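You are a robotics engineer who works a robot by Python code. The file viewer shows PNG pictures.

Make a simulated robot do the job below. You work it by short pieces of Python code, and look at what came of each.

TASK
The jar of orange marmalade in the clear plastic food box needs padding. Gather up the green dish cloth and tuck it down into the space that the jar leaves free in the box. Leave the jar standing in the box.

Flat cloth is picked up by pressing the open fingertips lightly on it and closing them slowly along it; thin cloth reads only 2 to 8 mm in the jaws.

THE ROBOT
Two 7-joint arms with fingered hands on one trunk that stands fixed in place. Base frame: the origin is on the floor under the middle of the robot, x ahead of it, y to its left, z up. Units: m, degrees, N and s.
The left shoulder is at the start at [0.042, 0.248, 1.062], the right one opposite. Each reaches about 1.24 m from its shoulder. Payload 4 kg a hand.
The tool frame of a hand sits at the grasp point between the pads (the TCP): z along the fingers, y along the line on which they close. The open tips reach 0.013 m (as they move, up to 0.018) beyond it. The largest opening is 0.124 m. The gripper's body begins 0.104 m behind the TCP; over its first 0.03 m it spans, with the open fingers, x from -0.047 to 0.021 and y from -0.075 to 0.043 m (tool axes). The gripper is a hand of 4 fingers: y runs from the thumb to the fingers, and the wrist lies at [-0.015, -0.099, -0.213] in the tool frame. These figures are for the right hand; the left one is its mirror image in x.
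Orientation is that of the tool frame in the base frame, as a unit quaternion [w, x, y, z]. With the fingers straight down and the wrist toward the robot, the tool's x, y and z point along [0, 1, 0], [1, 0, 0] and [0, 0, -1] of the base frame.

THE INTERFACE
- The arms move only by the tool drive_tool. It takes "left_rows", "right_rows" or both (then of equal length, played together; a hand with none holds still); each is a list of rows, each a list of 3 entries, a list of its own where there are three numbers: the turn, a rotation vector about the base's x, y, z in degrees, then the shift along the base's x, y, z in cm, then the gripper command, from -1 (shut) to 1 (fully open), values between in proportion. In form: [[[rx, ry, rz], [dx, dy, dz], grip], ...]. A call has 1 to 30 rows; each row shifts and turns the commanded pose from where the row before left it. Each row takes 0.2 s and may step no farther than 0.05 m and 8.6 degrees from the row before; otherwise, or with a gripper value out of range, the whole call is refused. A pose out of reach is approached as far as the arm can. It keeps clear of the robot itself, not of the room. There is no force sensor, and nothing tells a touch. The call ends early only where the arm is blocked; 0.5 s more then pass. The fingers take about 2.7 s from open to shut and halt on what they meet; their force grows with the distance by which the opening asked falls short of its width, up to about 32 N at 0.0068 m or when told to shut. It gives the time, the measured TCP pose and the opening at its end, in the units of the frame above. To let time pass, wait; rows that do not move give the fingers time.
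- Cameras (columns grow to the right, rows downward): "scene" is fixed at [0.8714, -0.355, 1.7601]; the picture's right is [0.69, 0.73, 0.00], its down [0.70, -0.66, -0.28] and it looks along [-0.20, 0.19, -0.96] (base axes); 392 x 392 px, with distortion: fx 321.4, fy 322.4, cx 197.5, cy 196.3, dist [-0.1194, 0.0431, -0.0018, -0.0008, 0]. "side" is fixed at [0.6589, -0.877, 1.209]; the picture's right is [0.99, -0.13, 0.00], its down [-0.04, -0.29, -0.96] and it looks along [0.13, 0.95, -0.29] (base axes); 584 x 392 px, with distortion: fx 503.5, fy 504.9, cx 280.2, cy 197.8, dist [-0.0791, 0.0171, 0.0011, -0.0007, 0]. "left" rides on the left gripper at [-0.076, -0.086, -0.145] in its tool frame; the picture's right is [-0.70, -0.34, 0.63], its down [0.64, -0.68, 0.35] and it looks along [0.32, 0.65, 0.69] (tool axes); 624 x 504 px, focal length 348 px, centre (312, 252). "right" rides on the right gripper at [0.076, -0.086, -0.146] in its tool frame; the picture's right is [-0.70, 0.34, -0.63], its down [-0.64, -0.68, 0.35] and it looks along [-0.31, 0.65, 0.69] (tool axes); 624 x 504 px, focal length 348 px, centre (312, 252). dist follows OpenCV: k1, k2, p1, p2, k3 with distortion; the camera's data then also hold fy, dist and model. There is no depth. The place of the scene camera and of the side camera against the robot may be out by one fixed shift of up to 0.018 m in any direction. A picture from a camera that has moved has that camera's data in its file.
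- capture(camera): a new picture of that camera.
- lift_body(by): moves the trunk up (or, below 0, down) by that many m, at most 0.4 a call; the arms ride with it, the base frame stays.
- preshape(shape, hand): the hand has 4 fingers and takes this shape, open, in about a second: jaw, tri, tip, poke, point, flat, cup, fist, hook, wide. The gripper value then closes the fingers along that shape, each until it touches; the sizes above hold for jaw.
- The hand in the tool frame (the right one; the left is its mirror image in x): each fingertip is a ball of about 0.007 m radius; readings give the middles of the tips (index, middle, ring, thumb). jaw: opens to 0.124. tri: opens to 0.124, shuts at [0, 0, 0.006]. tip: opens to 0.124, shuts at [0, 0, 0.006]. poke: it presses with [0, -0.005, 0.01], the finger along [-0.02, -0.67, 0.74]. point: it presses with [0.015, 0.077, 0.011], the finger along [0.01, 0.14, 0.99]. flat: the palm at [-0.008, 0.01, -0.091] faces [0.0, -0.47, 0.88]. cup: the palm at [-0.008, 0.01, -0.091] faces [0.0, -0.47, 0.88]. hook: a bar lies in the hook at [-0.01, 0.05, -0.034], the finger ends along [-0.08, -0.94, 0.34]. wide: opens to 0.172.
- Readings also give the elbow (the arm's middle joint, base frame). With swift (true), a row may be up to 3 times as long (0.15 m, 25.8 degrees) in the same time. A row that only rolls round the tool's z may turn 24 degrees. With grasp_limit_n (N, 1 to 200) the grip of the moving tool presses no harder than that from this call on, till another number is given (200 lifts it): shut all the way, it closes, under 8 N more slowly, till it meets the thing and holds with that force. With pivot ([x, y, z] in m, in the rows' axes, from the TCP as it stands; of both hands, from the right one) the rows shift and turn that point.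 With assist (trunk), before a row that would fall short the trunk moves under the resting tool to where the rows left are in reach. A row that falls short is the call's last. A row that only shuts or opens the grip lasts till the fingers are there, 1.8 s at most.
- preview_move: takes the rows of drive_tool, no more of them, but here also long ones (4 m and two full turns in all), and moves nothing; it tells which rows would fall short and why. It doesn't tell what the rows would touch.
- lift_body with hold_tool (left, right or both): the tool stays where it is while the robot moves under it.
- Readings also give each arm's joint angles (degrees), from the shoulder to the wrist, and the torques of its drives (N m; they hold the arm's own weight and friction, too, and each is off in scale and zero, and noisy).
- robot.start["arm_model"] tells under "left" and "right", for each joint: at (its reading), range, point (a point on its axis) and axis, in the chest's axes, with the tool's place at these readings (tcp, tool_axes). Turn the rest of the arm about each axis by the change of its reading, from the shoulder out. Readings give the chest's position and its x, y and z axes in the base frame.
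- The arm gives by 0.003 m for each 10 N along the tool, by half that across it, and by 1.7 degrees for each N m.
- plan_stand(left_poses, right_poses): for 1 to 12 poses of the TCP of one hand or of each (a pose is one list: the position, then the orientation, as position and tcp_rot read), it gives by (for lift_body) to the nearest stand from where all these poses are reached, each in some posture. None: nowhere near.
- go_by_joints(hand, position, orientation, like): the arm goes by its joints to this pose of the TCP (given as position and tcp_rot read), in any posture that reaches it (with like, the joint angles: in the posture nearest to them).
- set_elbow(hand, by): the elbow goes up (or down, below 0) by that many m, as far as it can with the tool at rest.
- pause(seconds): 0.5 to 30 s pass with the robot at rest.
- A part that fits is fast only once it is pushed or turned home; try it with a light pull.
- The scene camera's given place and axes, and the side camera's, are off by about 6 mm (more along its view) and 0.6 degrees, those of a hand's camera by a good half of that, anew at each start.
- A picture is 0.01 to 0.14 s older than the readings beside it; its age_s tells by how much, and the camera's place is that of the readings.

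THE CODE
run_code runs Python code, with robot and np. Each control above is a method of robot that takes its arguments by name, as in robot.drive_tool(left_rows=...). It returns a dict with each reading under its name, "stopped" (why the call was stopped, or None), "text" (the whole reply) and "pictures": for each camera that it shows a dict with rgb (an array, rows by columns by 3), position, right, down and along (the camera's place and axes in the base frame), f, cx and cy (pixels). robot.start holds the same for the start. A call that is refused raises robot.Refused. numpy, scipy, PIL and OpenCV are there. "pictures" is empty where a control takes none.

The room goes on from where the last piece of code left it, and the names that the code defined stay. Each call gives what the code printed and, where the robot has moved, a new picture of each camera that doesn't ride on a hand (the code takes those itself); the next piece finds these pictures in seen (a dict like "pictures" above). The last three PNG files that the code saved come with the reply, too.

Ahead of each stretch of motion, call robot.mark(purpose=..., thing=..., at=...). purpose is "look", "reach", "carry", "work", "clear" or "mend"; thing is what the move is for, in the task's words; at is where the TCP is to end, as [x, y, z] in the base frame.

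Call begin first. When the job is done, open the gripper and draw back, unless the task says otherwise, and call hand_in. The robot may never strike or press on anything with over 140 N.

Request:
begin()

```text
The code runs in /workdir/runs/start0.
t: 0.0
left_position: [0.7822, 0.1735, 1.105]
left_tcp_rot: [0.0, 0.707, 0.707, 0.0]
left_width: 0.1238
left_shape: jaw
left_fingertips: [[-0.0083, 0.0693, 0.0048], [0.0085, 0.0689, 0.0053], [0.026, 0.0696, -0.0001], [0.0, -0.0691, 0.0002]]
left_joint angles: [83.3, 26.5, -34.7, 101.6, 44.9, -115.6, 40.8]
left_joint torques: [50.0, -1.09, 6.22, -0.38, -0.08, 1.7, -0.22]
left_elbow: [0.5065, 0.4605, 0.9618]
right_position: [0.5128, -0.3712, 1.0889]
right_tcp_rot: [0.0, 0.707, 0.707, 0.0]
right_width: 0.1236
right_shape: jaw
right_fingertips: [[0.0073, 0.0689, 0.0051], [-0.0083, 0.0688, 0.0046], [-0.0252, 0.0705, -0.0001], [0.0006, -0.0686, 0.0007]]
right_joint angles: [74.7, 67.7, -23.8, 133.8, 80.1, -108.2, 52.1]
right_joint torques: [21.9, 11.64, 12.6, -4.58, -0.69, 0.61, 0.09]
right_elbow: [0.2498, -0.7256, 1.0068]
trunk travel left (down, up): [-0.225, 0.253]
chest position: [0.0071, -0.0015, 1.0658]
chest axes: [[0.9874, 0.0003, -0.158], [0.0, 1.0, 0.0019], [0.158, -0.0018, 0.9874]]
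at 0 s; pictures: scene, side
```

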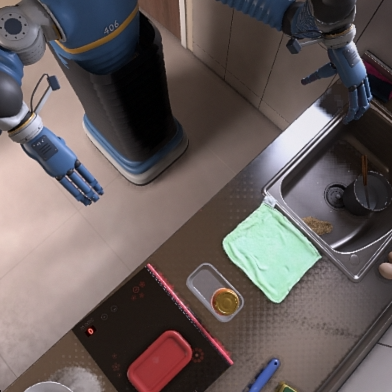

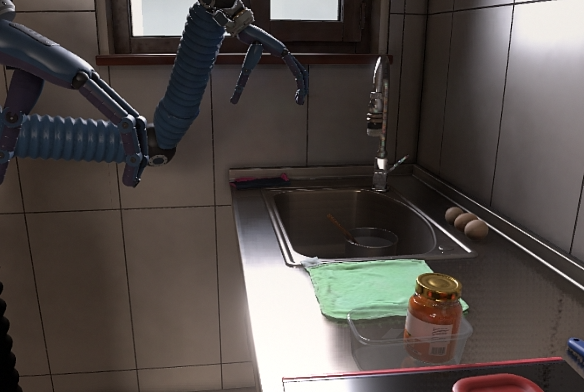

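```python
import cv2, json
from PIL import Image
print(robot.start.keys())
P=robot.start['pictures']
for k,v in P.items():
    print(k,{a:b for a,b in v.items() if a!='rgb'})
print(robot.start['arm_model'])
def up(img,box,s,name):
    x0,y0,x1,y1=box
    im=Image.fromarray(img[y0:y1,x0:x1]).resize(((x1-x0)*s,(y1-y0)*s),Image.LANCZOS)
    im.save(name)
up(P['scene']['rgb'],(170,180,340,340),6,'a.png')
up(P['side']['rgb'],(280,235,500,392),5,'b.png')
```

```text
dict_keys(['stopped', 'text', 't', 'left_position', 'left_tcp_rot', 'left_width', 'left_shape', 'left_fingertips', 'left_joint angles', 'left_joint torques', 'left_elbow', 'right_position', 'right_tcp_rot', 'right_width', 'right_shape', 'right_fingertips', 'right_joint angles', 'right_joint torques', 'right_elbow', 'trunk travel left (down, up)', 'chest position', 'chest axes', 'pictures', 'arm_model'])
scene {'position': array([ 0.8714, -0.355 ,  1.7601]), 'right': array([0.6886, 0.7252, 0.    ]), 'down': array([ 0.6962, -0.6611, -0.2796]), 'along': array([-0.2028,  0.1925, -0.9601]), 'f': 321.4, 'cx': 197.5, 'cy': 196.3, 'fy': 322.4, 'dist': array([-0.1194,  0.0431, -0.0018, -0.0008,  0.    ]), 'model': 'radial', 'age_s': 0.054}
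right {'position': array([ 0.4276, -0.2938,  1.2347]), 'right': array([ 0.3382, -0.6956,  0.6337]), 'down': array([-0.6817, -0.6453, -0.3446]), 'along': array([ 0.6488, -0.3155, -0.6925]), 'f': 348.1, 'cx': 312.0, 'cy': 252.0, 'age_s': 0.045}
left {'position': array([0.6967, 0.096 , 1.2505]), 'right': array([-0.3367, -0.6962, -0.634 ]), 'down': array([-0.6819,  0.6446, -0.3456]), 'along': array([ 0.6493,  0.3161, -0.6917]), 'f': 348.1, 'cx': 312.0, 'cy': 252.0, 'age_s': 0.035}
side {'position': array([ 0.6589, -0.877 ,  1.209 ]), 'right': array([ 0.991 , -0.1337,  0.    ]), 'down': array([-0.0394, -0.292 , -0.9556]), 'along': array([ 0.1277,  0.947 , -0.2946]), 'f': 503.5, 'cx': 280.2, 'cy': 197.8, 'fy': 504.9, 'dist': array([-0.0791,  0.0171,  0.0011, -0.0007,  0.    ]), 'model': 'radial', 'age_s': 0.106}
{'left': {'at': [83.26, 26.52, -34.72, 101.59, 44.92, -115.58, 40.84], 'range': [[-66.0, 170.0], [-23.0, 147.0], [-147.0, 147.0], [2.0, 144.0], [-164.0, 164.0], [-115.0, 115.0], [-172.0, 172.0]], 'point': [[0.0343, 0.1647, 0.0011], [0.0344, 0.25, 0.0009], [0.1731, 0.3196, -0.0149], [0.5094, 0.4634, -0.0229], [0.5682, 0.3854, 0.1011], [0.6202, 0.1936, 0.3601], [0.6599, 0.1935, 0.3221]], 'axis': [[-0.0003, -1.0, 0.0018], [0.1123, 0.0018, 0.9937], [-0.8893, -0.446, 0.1013], [0.3004, -0.7367, -0.6059], [-0.1591, 0.5876, -0.7934], [-0.4513, -0.758, -0.4709], [-0.7233, 0.0017, 0.6905]], 'slides': [False, False, False, False, False, False, False], 'tcp': [0.7525, 0.1781, 0.1658], 'tool_axes': [[-0.0003, 1.0, -0.0028], [0.9868, 0.0008, 0.1621], [0.1621, -0.0027, -0.9868]]}, 'right': {'at': [74.67, 67.69, -23.78, 133.78, 80.09, -108.16, 52.1], 'range': [[-66.0, 170.0], [-23.0, 147.0], [-147.0, 147.0], [2.0, 144.0], [-164.0, 164.0], [-115.0, 115.0], [-172.0, 172.0]], 'point': [[0.0342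, -0.1608, 0.0017], [0.0342, -0.2461, 0.0018], [0.0914, -0.3905, -0.0133], [0.2466, -0.7217, -0.0197], [0.2987, -0.6267, 0.0951], [0.3568, -0.3814, 0.3024], [0.3966, -0.3815, 0.2644]], 'axis': [[-0.0003, -1.0, 0.0018], [-0.2594, -0.0017, -0.9658], [0.3664, -0.9254, -0.0968], [-0.7131, -0.3461, 0.6096], [0.178, 0.7517, 0.635], [0.5453, -0.6125, 0.5723], [0.7228, -0.0021, -0.691]], 'slides': [False, False, False, False, False, False, False], 'tcp': [0.489, -0.367, 0.1079], 'tool_axes': [[0.0, 1.0, -0.0031], [0.9869, 0.0005, 0.1614], [0.1614, -0.003, -0.9869]]}}
at 0 s; pictures: a.png, b.png
```

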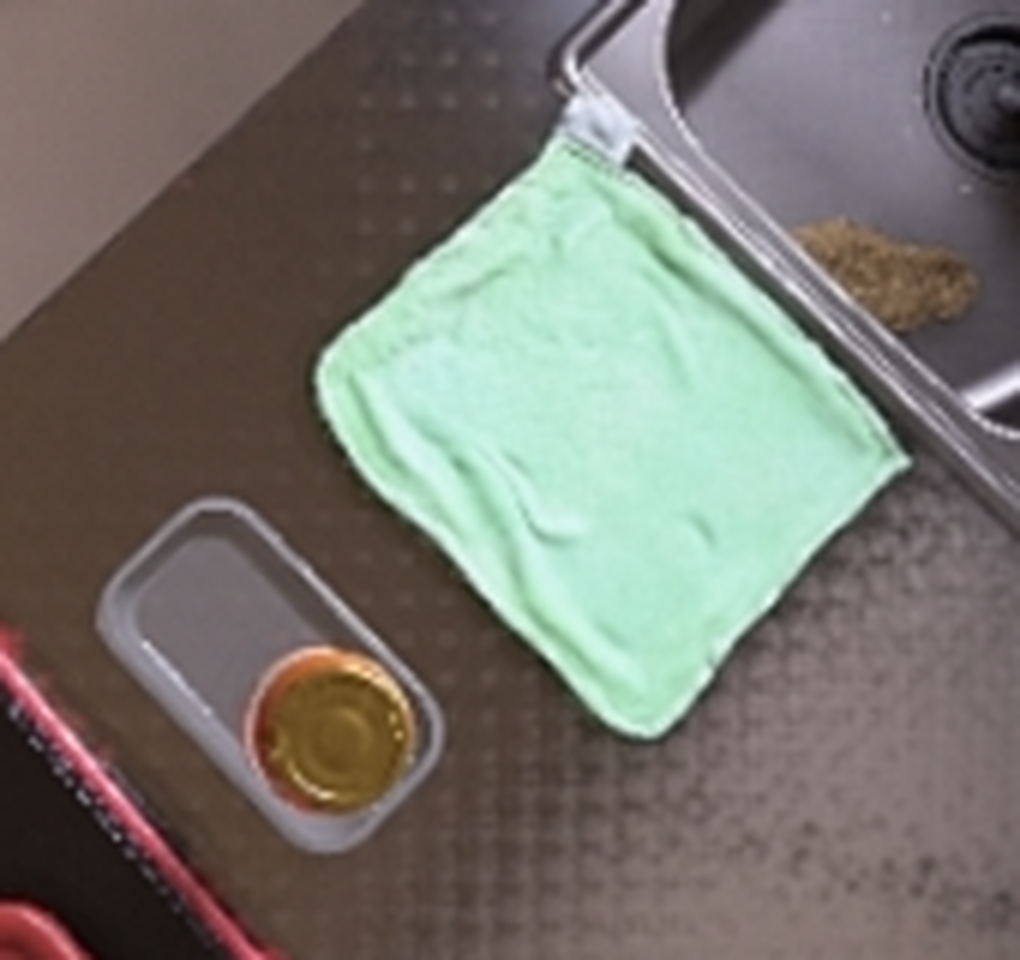

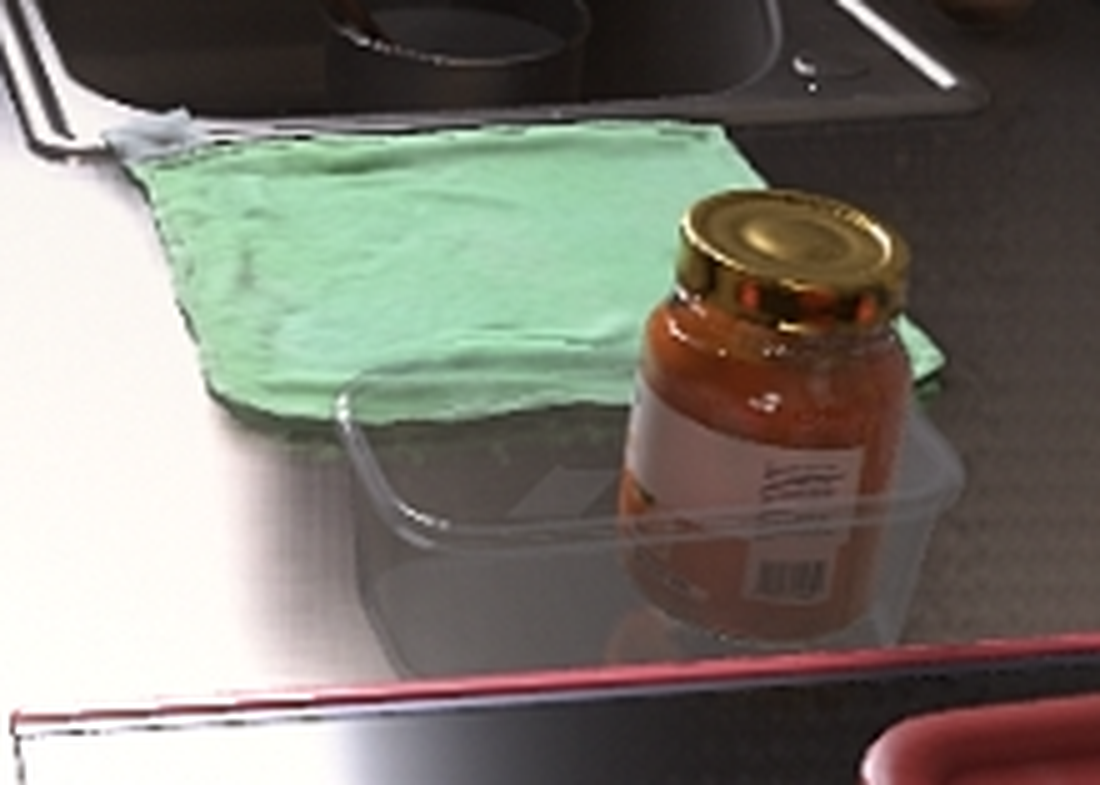

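```python
def ray(c,u,v):
    K=np.array([[c['f'],0,c['cx']],[0,c.get('fy',c['f']),c['cy']],[0,0,1]])
    d=np.array(c.get('dist',np.zeros(5)),float)
    p=cv2.undistortPoints(np.array([[[u,v]]],float),K,d)[0,0]
    r=p[0]*np.array(c['right'])+p[1]*np.array(c['down'])+np.array(c['along'])
    return np.array(c['position']),r/np.linalg.norm(r)
def onz(c,u,v,z):
    o,r=ray(c,u,v); return o+r*(z-o[2])/r[2]
def tri(*obs):
    A=np.zeros((3,3));b=np.zeros(3);R=[]
    for c,u,v in obs:
        o,r=ray(c,u,v);M=np.eye(3)-np.outer(r,r);A+=M;b+=M@o;R.append((o,M))
    p=np.linalg.solve(A,b)
    return p,[round(float(np.linalg.norm(M@(p-o))),4) for o,M in R]
def proj(c,p):
    p=np.atleast_2d(np.array(p,float))-c['position']
    q=np.stack([p@c['right'],p@c['down'],p@c['along']],1)
    K=np.array([[c['f'],0,c['cx']],[0,c.get('fy',c['f']),c['cy']],[0,0,1]])
    uv,_=cv2.projectPoints(q,np.zeros(3),np.zeros(3),K,np.array(c.get('dist',np.zeros(5)),float))
    return uv[:,0]
np.set_printoptions(precision=4,suppress=True)
S=P['scene'];D=P['side']
sa=lambda x,y:(S,170+(x+.5)/6-.5,180+(y+.5)/6-.5)
sb=lambda x,y:(D,280+(x+.5)/5-.5,235+(y+.5)/5-.5)
print('lid',tri(sa(342,738),sb(793,238)))
print('cloth far right',tri(sa(910,462),sb(720,127)))
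print('cloth far left',tri(sa(558,138),sb(135,168)))
print('cloth near right',tri(sa(655,738),sb(945,365)))
print('cloth near left',tri(sa(318,380),sb(215,395)))
print('box near left',tri(sa(100,620),sb(430,540)))
print('box far left',tri(sa(215,500),sb(350,385)))
print('box near right',tri(sa(325,852),sb(955,485)))
Image.fromarray(P['left']['rgb']).save('a.png')
Image.fromarray(P['right']['rgb']).save('b.png')
up(S['rgb'],(0,0,392,392),3,'c.png')
```

```text
lid (array([ 0.944 , -0.3234,  0.9135]), [0.003, 0.003])
cloth far right (array([ 1.0601, -0.0226,  0.8041]), [0.002, 0.002])
cloth far left (array([ 0.8229, -0.0319,  0.8067]), [0.0002, 0.0002])
cloth near right (array([ 1.0591, -0.2112,  0.804 ]), [0.0031, 0.0031])
cloth near left (array([ 0.8207, -0.2079,  0.8111]), [0.0057, 0.0057])
box near left (array([ 0.8359, -0.365 ,  0.8603]), [0.0025, 0.0025])
box far left (array([ 0.8343, -0.2902,  0.861 ]), [0.001, 0.001])
box near right (array([ 0.9781, -0.3611,  0.8597]), [0.0038, 0.0038])
at 0 s; pictures: a.png, b.png, c.png
```

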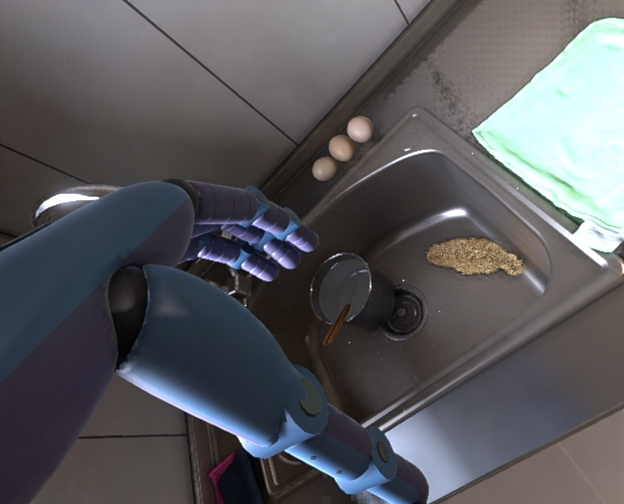

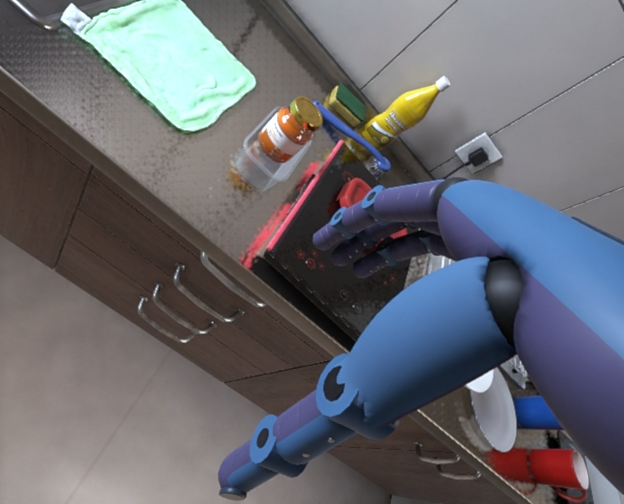

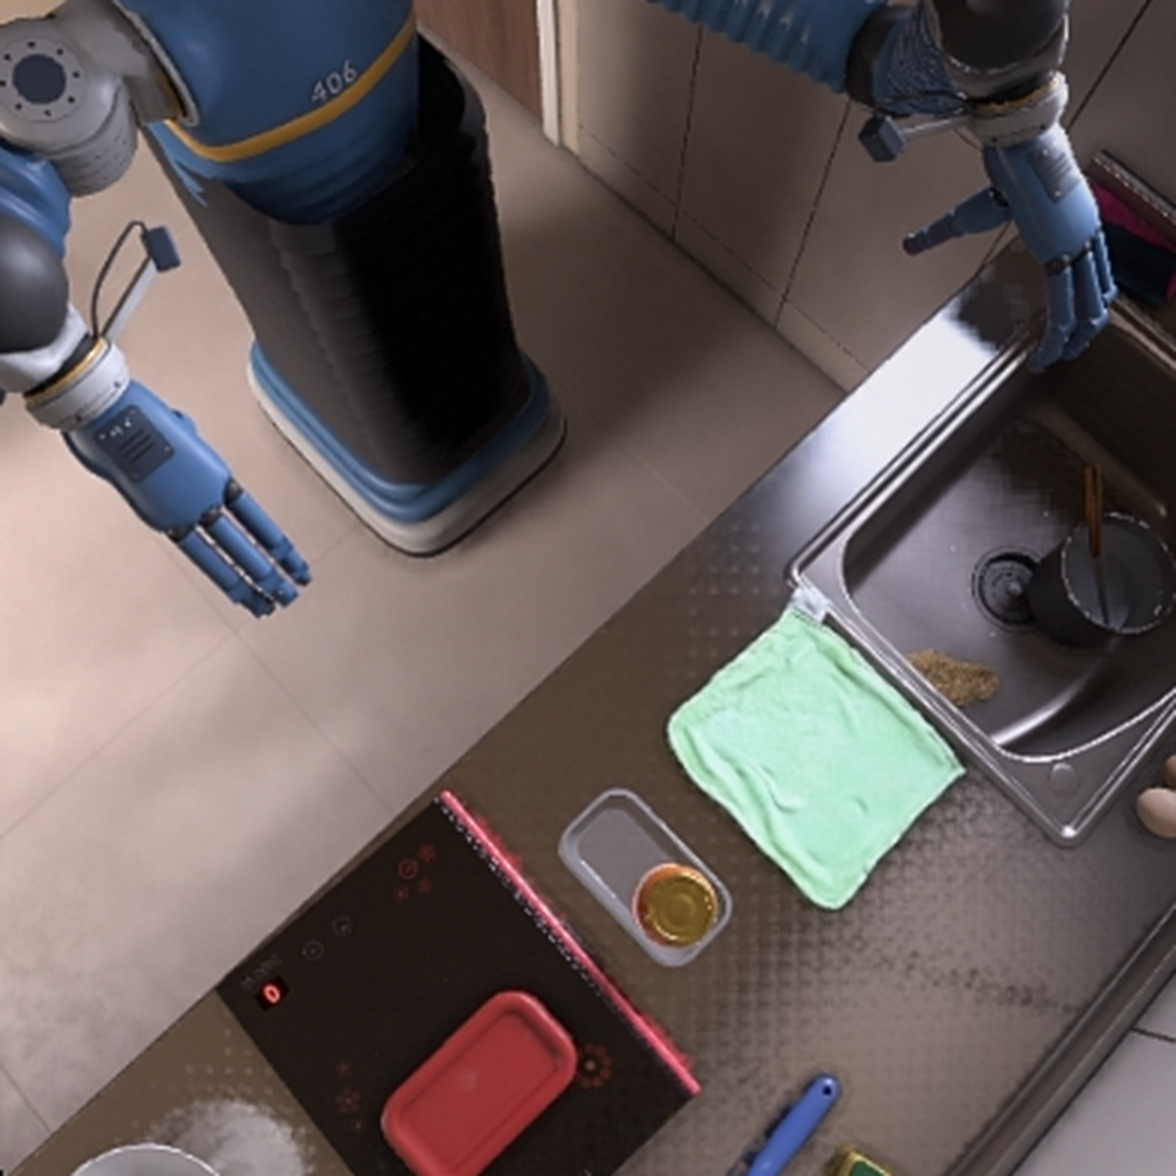

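```python
Rr=P['right'];Lf=P['left']
up(Rr['rgb'],(50,0,350,210),4,'a.png')
up(Lf['rgb'],(440,0,624,280),4,'b.png')
up(Rr['rgb'],(215,85,335,205),8,'c.png')
```

```text
at 0 s; pictures: a.png, b.png, c.png
```

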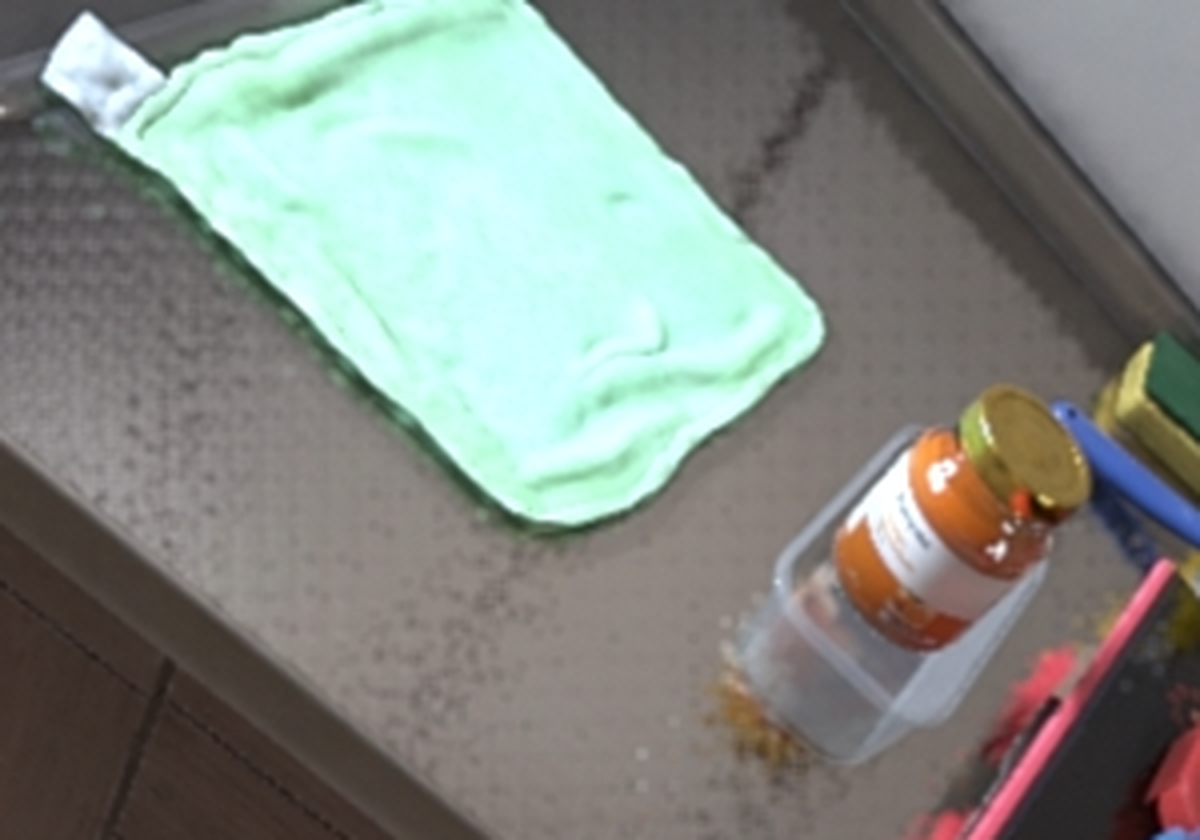

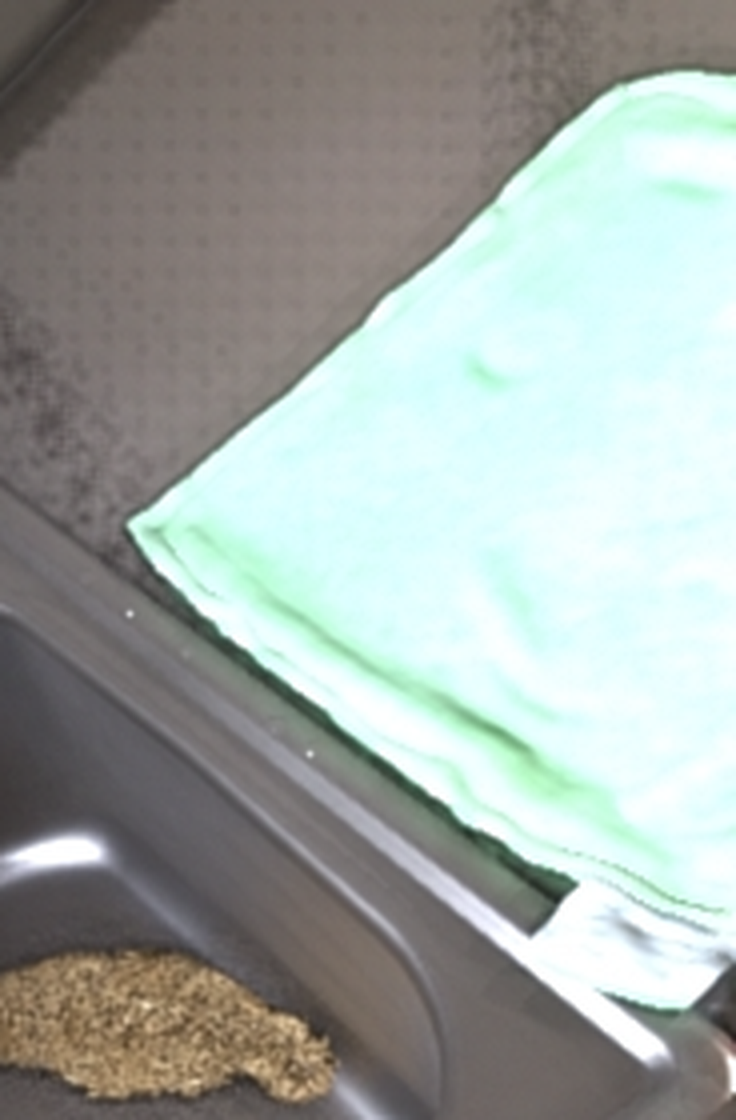

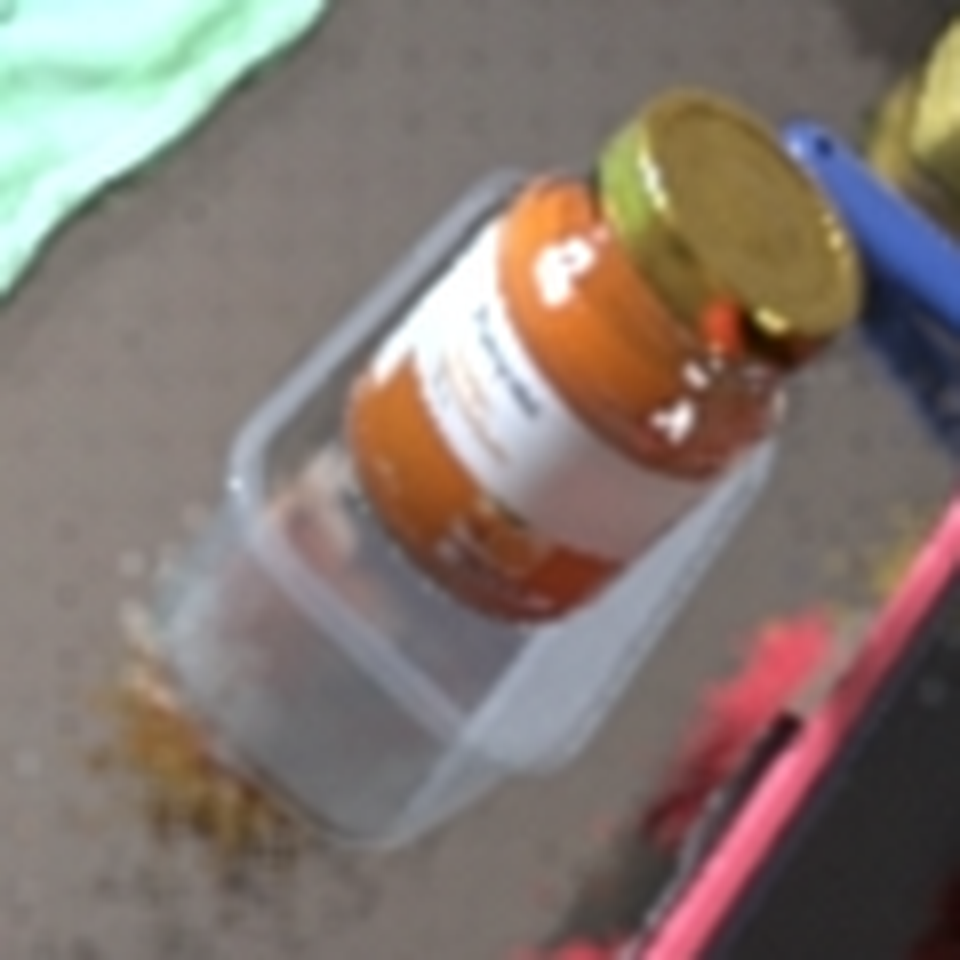

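```python
ra=lambda x,y:(Rr,50+(x+.5)/4-.5,(y+.5)/4-.5)
la=lambda x,y:(Lf,440+(x+.5)/4-.5,(y+.5)/4-.5)
rc=lambda x,y:(Rr,215+(x+.5)/8-.5,85+(y+.5)/8-.5)
print('tag corner A hands',tri(ra(88,14),la(530,937)))
print('tag corner B hands',tri(ra(42,78),la(688,1008)))
print('tag corner C hands',tri(ra(168,76),la(580,882)))
print('mark hands',tri(ra(618,197),la(487,374)))
print('mark scene+hands',tri(ra(618,197),la(487,374),sa(700,530)))
print('mark scene+L',tri(la(487,374),sa(700,530)))
print('mark scene+R',tri(ra(618,197),sa(700,530)))
print('corner far right L+scene',tri(la(127,524),sa(910,462)),tri(la(127,524),sb(720,127)))
print('lid',tri(rc(750,212),sa(342,738)),tri(rc(750,212),sb(793,238)))
print('tag A scene',onz(*sa(640,125),.81),'tag B',onz(*sa(578,95),.81),'tag C',onz(*sa(622,165),.807))
for z in (0.79,0.8,0.81):
    print(z,'mark',onz(*ra(618,197),z),onz(*la(487,374),z),onz(*sa(700,530),z))
print('rim scene')
for p in [(98,615),(110,580),(185,505),(215,497),(245,510),(435,700),(445,735),(430,770),(355,840),(325,853),(295,840),(110,650)]:
    print(p,onz(*sa(*p),0.86))
print('jar',[onz(*sa(*p),0.9135) for p in [(272,738),(412,738),(342,670),(342,808)]])
```

```text
tag corner A hands (array([0.8613, 0.0058, 0.8115]), [0.0012, 0.0012])
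tag corner B hands (array([ 0.8262, -0.006 ,  0.8074]), [0.0006, 0.0006])
tag corner C hands (array([ 0.8704, -0.0158,  0.805 ]), [0.0012, 0.0012])
mark hands (array([ 1.0223, -0.1198,  0.8016]), [0.0011, 0.0011])
mark scene+hands (array([ 1.0141, -0.1213,  0.8064]), [0.0003, 0.0062, 0.006])
mark scene+L (array([ 1.014 , -0.1211,  0.8068]), [0.0061, 0.0061])
mark scene+R (array([ 1.0085, -0.1246,  0.8103]), [0.0014, 0.0014])
corner far right L+scene (array([ 1.0638, -0.0224,  0.8133]), [0.0052, 0.0052]) (array([ 1.0646, -0.0195,  0.8073]), [0.0069, 0.0069])
lid (array([ 0.9464, -0.3225,  0.9193]), [0.0023, 0.0023]) (array([ 0.9436, -0.3209,  0.9165]), [0.0041, 0.0041])
tag A scene [0.848  0.0029 0.81  ] tag B [ 0.8147 -0.0088  0.81  ] tag C [ 0.8559 -0.0185  0.807 ]
0.79 mark [ 1.0365 -0.115   0.79  ] [ 1.0319 -0.1262  0.79  ] [ 1.0116 -0.1211  0.79  ]
0.8 mark [ 1.0228 -0.119   0.8   ] [ 1.0246 -0.1214  0.8   ] [ 1.0101 -0.1235  0.8   ]
0.81 mark [ 1.0091 -0.123   0.81  ] [ 1.0174 -0.1166  0.81  ] [ 1.0087 -0.126   0.81  ]
rim scene
(98, 615) [ 0.836 -0.365  0.86 ]
(110, 580) [ 0.8283 -0.3503  0.86  ]
(185, 505) [ 0.8273 -0.302   0.86  ]
(215, 497) [ 0.8342 -0.2895  0.86  ]
(245, 510) [ 0.848  -0.2836  0.86  ]
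(435, 700) [ 0.9689 -0.2807  0.86  ]
(445, 735) [ 0.9829 -0.2884  0.86  ]
(430, 770) [ 0.989  -0.3041  0.86  ]
(355, 840) [ 0.9871 -0.3496  0.86  ]
(325, 853) [ 0.9818 -0.3631  0.86  ]
(295, 840) [ 0.9685 -0.3689  0.86  ]
(110, 650) [ 0.8511 -0.3717  0.86  ]
jar [array([ 0.9262, -0.346 ,  0.9135]), array([ 0.9674, -0.3033,  0.9135]), array([ 0.9266, -0.3049,  0.9135]), array([ 0.9671, -0.3447,  0.9135])]
at 0 s; pictures: none, as the robot has not moved
```

```python
from scipy.spatial.transform import Rotation as Rot
from PIL import ImageDraw
def q2R(q): return Rot.from_quat([q[1],q[2],q[3],q[0]])
def tips(r,h='right'):
    return np.array(r[h+'_position'])+q2R(r[h+'_tcp_rot']).apply(np.array(r[h+'_fingertips']))
def ov(c,box,s,pts,name=None,col='red',lines=None):
    x0,y0,x1,y1=box
    im=Image.fromarray(c['rgb'][y0:y1,x0:x1]).resize(((x1-x0)*s,(y1-y0)*s),Image.LANCZOS)
    d=ImageDraw.Draw(im)
    f=lambda P_:[((u-x0+.5)*s-.5,(v-y0+.5)*s-.5) for u,v in proj(c,P_)]
    if pts is not None and len(pts):
        for x,y in f(pts): d.ellipse([x-3,y-3,x+3,y+3],outline=col,width=2)
    for L in (lines or []): d.line(f(L),fill='cyan',width=1)
    if name: im.save(name)
    return im
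st=robot.start
T=np.vstack([tips(st,'left'),tips(st,'right')])
a=ov(S,(290,60,390,140),6,T);b=ov(S,(40,150,120,230),6,T)
im=Image.new('RGB',(1080,480));im.paste(a,(0,0));im.paste(b,(600,0));im.save('a.png')
ov(D,(200,0,330,120),7,T,'b.png')
print(proj(S,T),proj(D,T))
r=robot.preview_move(right_rows=[[[0,0,0],[44,26.3,-19],1],[[0,0,0],[0,0,-8.5],1],[[0,0,0],[0,0,20],1],[[0,0,0],[-7.5,-21,0],1],[[0,0,0],[0,0,-17],1]])
print(r['text'])
r=robot.preview_move(right_rows=[[[0,0,0],[44,26.3,-19],1],[[0,0,0],[0,0,-8.5],1],[[0,0,0],[0,0,20],1],[[0,0,90],[-7.5,-21,0],1],[[0,0,0],[0,0,-17],1]])
print(r['text'])
```

```text
[[350.7832 122.8149]
 [354.6889 118.593 ]
 [360.1936 113.2883]
 [309.792   82.5711]
 [104.6479 193.2158]
 [ 99.1511 197.7839]
 [ 93.0795 202.8545]
 [ 65.4681 153.1778]] [[304.9489  97.6044]
 [303.3237  97.025 ]
 [302.2254  93.6425]
 [238.0553  95.8874]
 [138.6089 171.293 ]
 [136.3775 174.6132]
 [135.36   174.1793]
 [ -2.5808 173.7575]]
every row is in reach
right fingertips at the last pose, as now bent (base frame): [[0.946, -0.309, 0.841], [0.946, -0.326, 0.841], [0.947, -0.343, 0.846], [0.808, -0.317, 0.845]]
every row is in reach
right fingertips at the last pose, as now bent (base frame): [[0.869, -0.248, 0.841], [0.886, -0.248, 0.841], [0.903, -0.247, 0.846], [0.877, -0.386, 0.845]]
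at 0 s; pictures: scene, side, a.png, b.png
```

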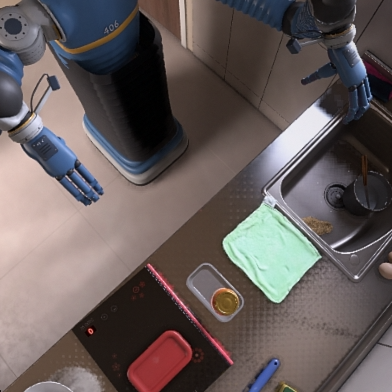

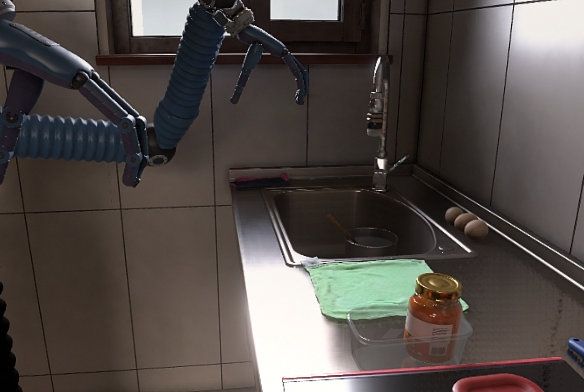

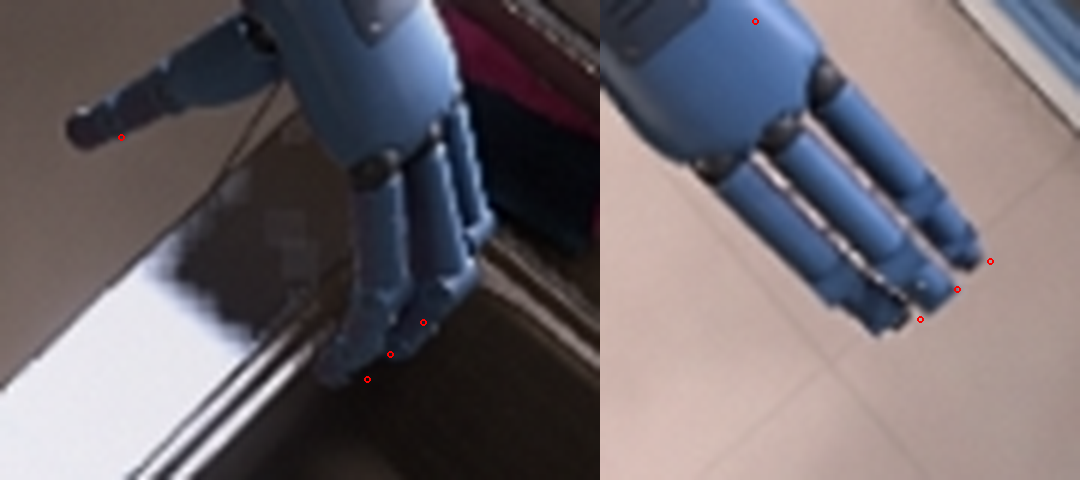

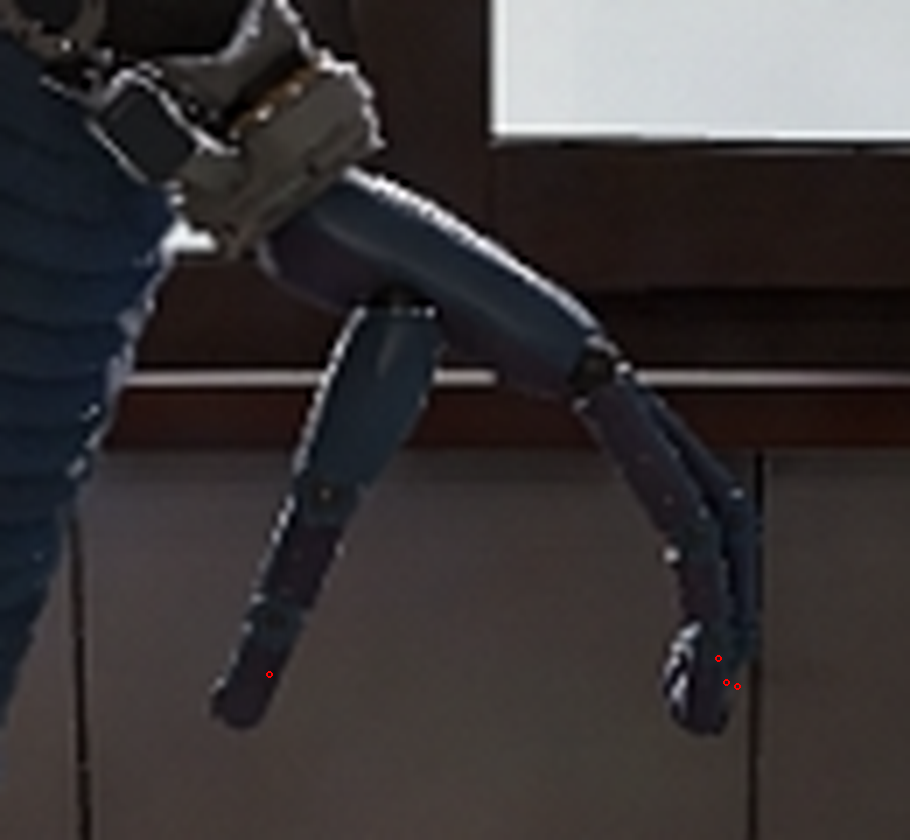

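```python
R0=q2R([0,0.70711,0.70711,0])
cmd={'p':np.array(st['right_position'],float),'R':q2R(st['right_tcp_rot']),'g':1.0}
last=[st]
def show(r):
    print('t',r['t'],'stop',r['stopped'],'pos',r['right_position'],'rot',r['right_tcp_rot'],'w',r['right_width'])
    print(' err',np.array(r['right_position'])-cmd['p'],'rot err',(q2R(r['right_tcp_rot'])*cmd['R'].inv()).as_rotvec(degrees=True))
    print(' q',r['right_joint angles'],'tau',r['right_joint torques'],'elbow',r['right_elbow'])
    print(' tips',tips(r).round(4).tolist())
def play(ps,Rs,gs,preview=False,**kw):
    rows=[];p=cmd['p'].copy();R=cmd['R']
    for pp,RR,g in zip(ps,Rs,gs):
        rows.append([(RR*R.inv()).as_rotvec(degrees=True).round(4).tolist(),((np.array(pp)-p)*100).round(4).tolist(),float(g)])
        p=np.array(pp,float);R=RR
    if preview:
        r=robot.preview_move(right_rows=rows);print(r['text']);return r
    r=robot.drive_tool(right_rows=rows,**kw)
    cmd.update(p=p,R=R,g=float(gs[-1]));last[0]=r;show(r);return r
def ease(n):
    t=np.arange(1,n+1)/n
    return 0.35*t+0.65*(t*t*(3-2*t))
def path(way,n,R1=None,g1=None,**kw):
    # Bezier from the commanded place through control points
    C=np.array([cmd['p']]+[np.array(w,float) for w in way])
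    def bez(t):
        c=C.copy()
        while len(c)>1: c=c[:-1]*(1-t)+c[1:]*t
        return c[0]
    pts=np.array([bez(t) for t in np.linspace(0,1,200)])
    L=np.r_[0,np.cumsum(np.linalg.norm(np.diff(pts,axis=0),axis=1))]
    s=ease(n)
    ps=np.stack([np.interp(s*L[-1],L,pts[:,k]) for k in range(3)],1) if L[-1]>1e-6 else np.repeat(C[:1],n,0)
    R1=cmd['R'] if R1 is None else R1
    dv=(R1*cmd['R'].inv()).as_rotvec()
    Rs=[Rot.from_rotvec(dv*x)*cmd['R'] for x in s]
    g1=cmd['g'] if g1 is None else g1
    gs=cmd['g']+(g1-cmd['g'])*np.arange(1,n+1)/n
    return play(ps,Rs,gs,**kw)
def cap(c):
    return robot.capture(camera=c)['pictures'][c]
# thumb tip is 4 mm shorter when open: lean 1.5 deg so that all tips land together
Rg=Rot.from_rotvec([0,-1.5,0],degrees=True)*R0
print((Rg.apply(np.array(st['right_fingertips']))))
robot.mark(purpose='reach',thing='green dish cloth',at=[0.953,-0.108,0.812])
r=path([[0.90,-0.13,1.03],[0.953,-0.108,0.875]],16,R1=Rg)
H1=cap('right');Image.fromarray(H1['rgb']).save('a.png')
```

```text
[[ 0.069   0.0073 -0.0033]
 [ 0.0689 -0.0083 -0.0028]
 [ 0.0705 -0.0252  0.0019]
 [-0.0686  0.0006 -0.0025]]
t 4.4 stop None pos [0.9544, -0.1064, 0.8751] rot [0.007, 0.706, 0.708, 0.008] w 0.1236
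 err [0.0014 0.0016 0.0001] rot err [0.0789 0.2844 0.1631]
 q [82.3, 24.9, -59.2, 80.5, 42.4, -82.7, 44.8] tau [48.04, 1.79, 16.91, 5.58, -0.52, 0.68, 0.03] elbow [0.512, -0.4364, 0.944]
 tips [[1.0234, -0.0989, 0.8715], [1.0233, -0.1145, 0.8719], [1.025, -0.1314, 0.8767], [0.8858, -0.106, 0.8729]]
at 4 s; pictures: scene, side, a.png
```

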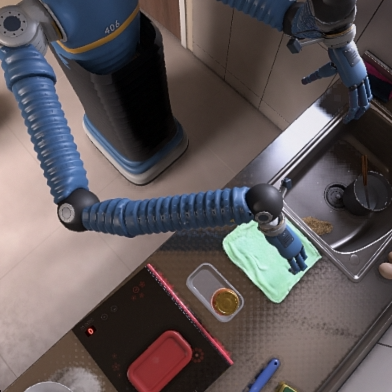

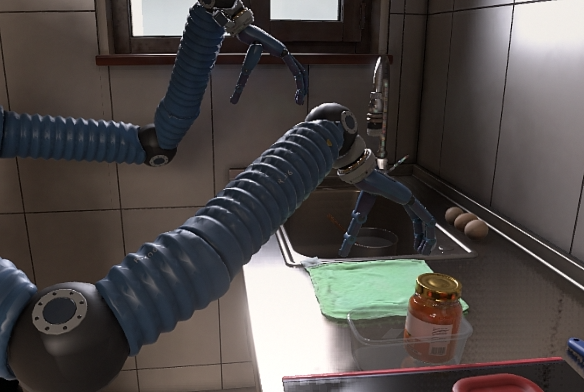

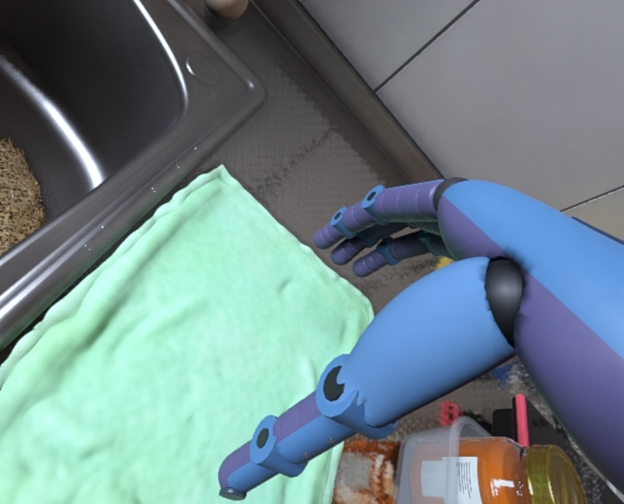

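```python
r1=last[0];S1=seen['scene'];D1=seen['side']
ov(H1,(180,140,400,330),5,tips(r1),'a.png')
ov(D1,(320,160,470,280),7,tips(r1),'b.png')
ov(S1,(240,200,340,310),8,tips(r1),'c.png')
```

```text
at 4 s; pictures: a.png, b.png, c.png
```

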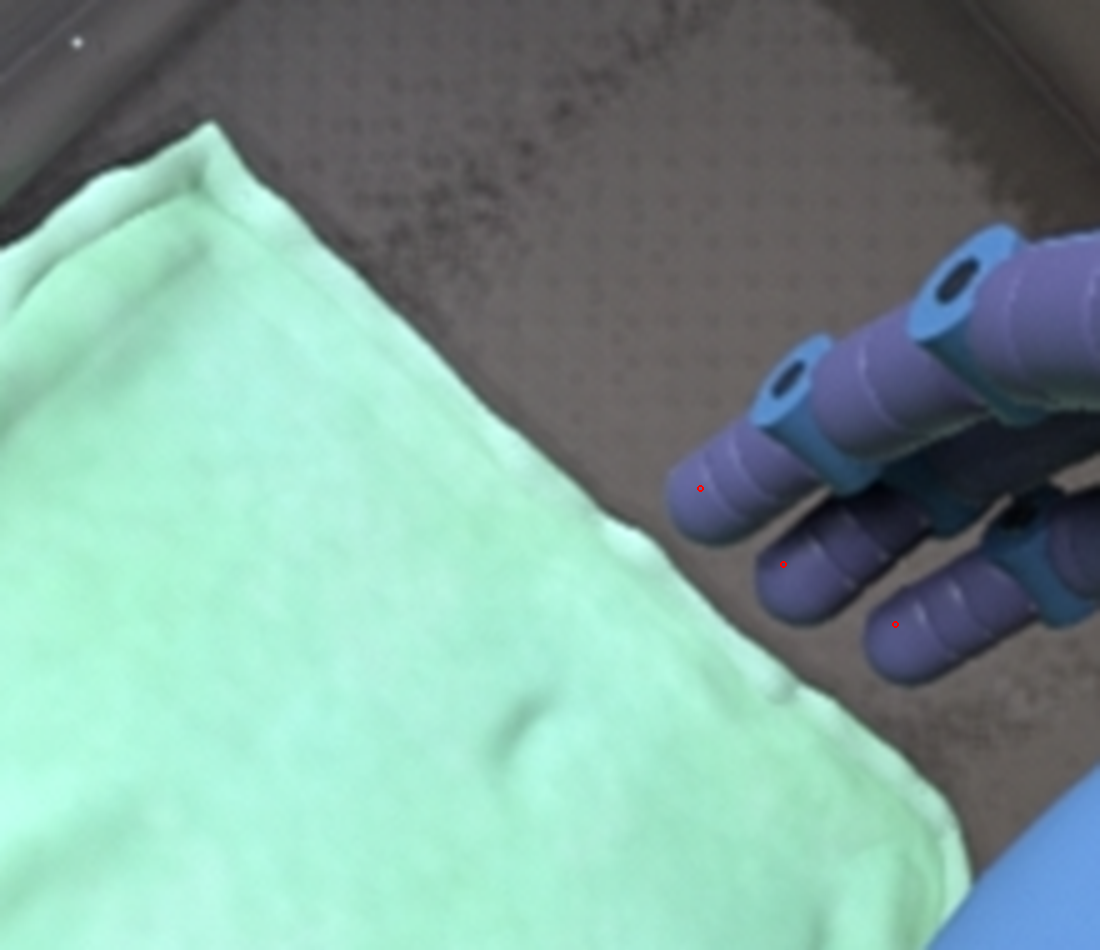

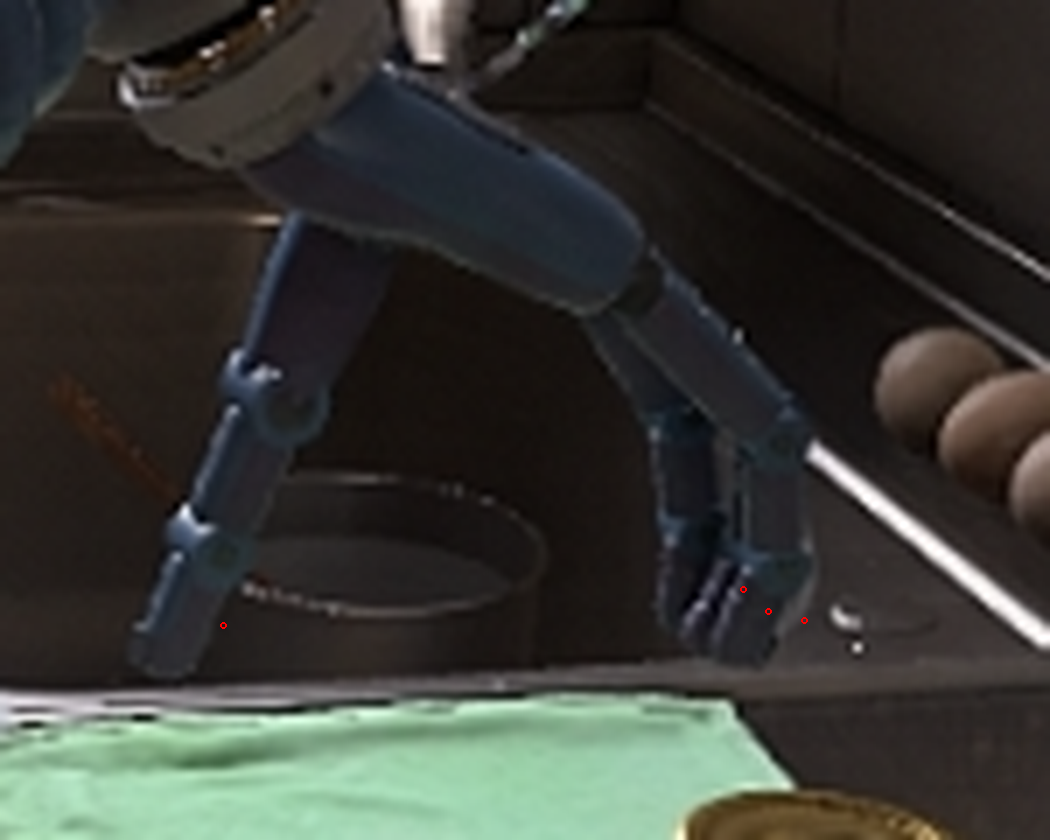

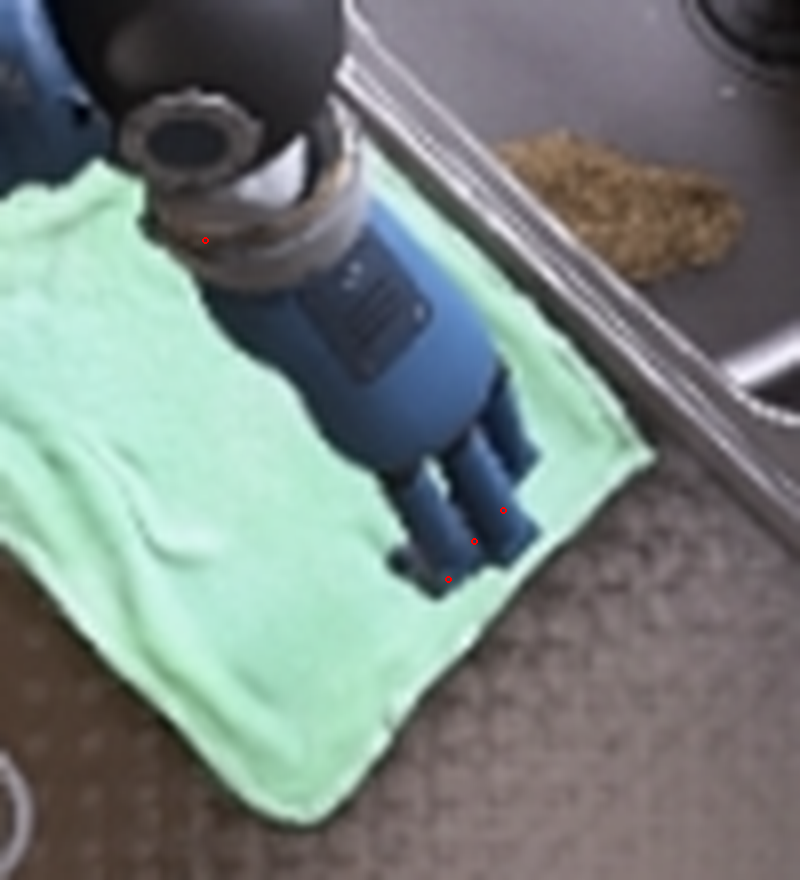

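```python
from scipy.optimize import least_squares
def px(c,box,s): return lambda x,y:(c,box[0]+(x+.5)/s-.5,box[1]+(y+.5)/s-.5)
for c,n in [(S,'scene'),(D,'side'),(Rr,'right'),(Lf,'left'),(H1,'right'),(S1,'scene'),(D1,'side')]: c['n']=n
h1=px(H1,(180,140),5);d1=px(D1,(320,160),7);s1=px(S1,(240,200),8)
d0=px(D,(200,0),7);s0l=px(S,(290,60),6);s0r=px(S,(40,150),6)
T1=tips(r1);TL=tips(st,'left');TR=tips(st,'right')
known=[(T1[0],h1(712,499)),(T1[1],h1(802,578)),(T1[2],h1(910,640)),(T1[3],(H1,236,482)),
 (T1[3],d1(167,648)),(T1[2],d1(745,635)),(T1[2],s1(405,562)),
 (TL[3],d0(240,703)),(TL[0],d0(703,708)),(TL[3],s0l(85,130)),(TL[0],s0l(337,368))]
feats={'cornerFR':[sa(910,462),sb(720,127),la(127,524),h1(212,122)],
 'mark':[ra(618,197),la(487,374),sa(700,530),h1(518,728)],
 'tagA':[ra(88,14),la(530,937),sa(640,125)],'tagB':[ra(42,78),la(688,1008),sa(578,95)],'tagC':[ra(168,76),la(580,882),sa(622,165)],
 'lid':[sa(342,738),sb(793,238),rc(750,212)],
 'notch':[la(375,312),h1(632,535)],}
del feats['notch']
names=['scene','side','right','left']
def corr(c,x):
    i=names.index(c['n']);e=x[3+6*i:9+6*i]
    M=np.stack([c['right'],c['down'],c['along']],1)
    M2=M@Rot.from_rotvec(e[3:]).as_matrix()
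    p=np.array(c['position'])+M@e[:3]+(x[:3] if i<2 else 0)
    d=dict(c);d.update(position=p,right=M2[:,0],down=M2[:,1],along=M2[:,2]);return d
def res(x):
    o=[x[:3]/0.01]
    for i in range(4):
        k=1 if i<2 else 0.55
        o+= [x[3+6*i:6+6*i]/(np.array([.003,.003,.005])*k),x[6+6*i:9+6*i]/np.radians(0.4*k)]
    for p,(c,u,v) in known: o.append((proj(corr(c,x),p)[0]-[u,v])/(1.5 if c['n']=='right' else 0.9))
    for j,(k,ob) in enumerate(feats.items()):
        for c,u,v in ob: o.append((proj(corr(c,x),x[27+3*j:30+3*j])[0]-[u,v])/0.8)
    return np.concatenate(o)
x0=np.r_[np.zeros(27),np.concatenate([tri(*ob)[0] for ob in feats.values()])]
sol=least_squares(res,x0,x_scale=0.01);X=sol.x
cov=np.linalg.inv(sol.jac.T@sol.jac);sd=np.sqrt(np.diag(cov))
print(X[:3],X[3:27].reshape(4,6),sol.cost,np.abs(sol.fun).max())
for j,k in enumerate(feats):print(k,X[27+3*j:30+3*j],sd[27+3*j:30+3*j])
def C(c,n=None):
    if n: c['n']=n
    return corr(c,X)
cc=lambda o:(C(o[0]),o[1],o[2])
for p in [(910,462),(655,738),(318,380),(558,138)]: print(onz(*cc(sa(*p)),0.80))
for a,b in [(sa(100,620),sb(430,540)),(sa(215,500),sb(350,385)),(sa(325,852),sb(955,485))]: print(tri(cc(a),cc(b)))
```

```text
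[ 0.0099 -0.0034  0.0025] [[ 0.0017 -0.0011  0.0026  0.0018  0.0082 -0.0015]
 [ 0.001  -0.0001 -0.0068  0.0034  0.0006 -0.0044]
 [-0.0026 -0.0015  0.0004  0.0029  0.0003  0.0064]
 [-0.0006 -0.0004  0.0025 -0.0007 -0.0031 -0.0018]] 19.206687982498522 1.6578245689851998
cornerFR [ 1.0758 -0.0188  0.8078] [0.0015 0.0008 0.0016]
mark [ 1.0255 -0.1164  0.8034] [0.0015 0.0011 0.002 ]
tagA [0.8629 0.0085 0.8151] [0.0013 0.0011 0.0022]
tagB [ 0.8282 -0.0032  0.8102] [0.0012 0.0011 0.0022]
tagC [ 0.8719 -0.0128  0.8077] [0.0013 0.0011 0.0022]
lid [ 0.9591 -0.3182  0.9138] [0.0017 0.0014 0.0016]
[ 1.0778 -0.0149  0.8   ]
[ 1.0773 -0.2059  0.8   ]
[ 0.8397 -0.2017  0.8   ]
[ 0.8369 -0.0228  0.8   ]
(array([ 0.8507, -0.3598,  0.858 ]), [0.0013, 0.0013])
(array([ 0.8488, -0.2847,  0.8599]), [0.0002, 0.0002])
(array([ 0.9943, -0.3568,  0.8591]), [0.0013, 0.0013])
at 4 s; pictures: none, as the robot has not moved
```

```python
robot.mark(purpose='reach',thing='green dish cloth',at=[0.957,-0.110,0.810])
ps=[[0.955,-0.109,0.862],[0.9565,-0.110,0.842],[0.957,-0.110,0.826],[0.957,-0.110,0.817],[0.957,-0.110,0.8125],[0.957,-0.110,0.810]]
r=play(ps,[Rg]*6,[1]*6)
print(r['right_fingertips'])
H2=cap('right');Image.fromarray(H2['rgb']).save('a.png')
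```

```text
t 6.0 stop None pos [0.956, -0.1086, 0.8136] rot [0.007, 0.707, 0.707, 0.008] w 0.1239
 err [-0.001   0.0014  0.0036] rot err [0.081  0.2844 0.0011]
 q [78.9, 25.3, -60.7, 80.0, 40.2, -78.6, 45.7] tau [45.13, 1.77, 15.97, 4.64, -0.49, 0.45, -0.04] elbow [0.5062, -0.4415, 0.9148]
 tips [[1.025, -0.1013, 0.81], [1.0249, -0.1169, 0.8104], [1.0265, -0.1338, 0.8152], [0.8874, -0.108, 0.8114]]
[[0.0073, 0.0689, 0.0051], [-0.0083, 0.0688, 0.0046], [-0.0252, 0.0705, -0.0001], [0.0006, -0.0686, 0.0007]]
at 6 s; pictures: scene, side, a.png
```

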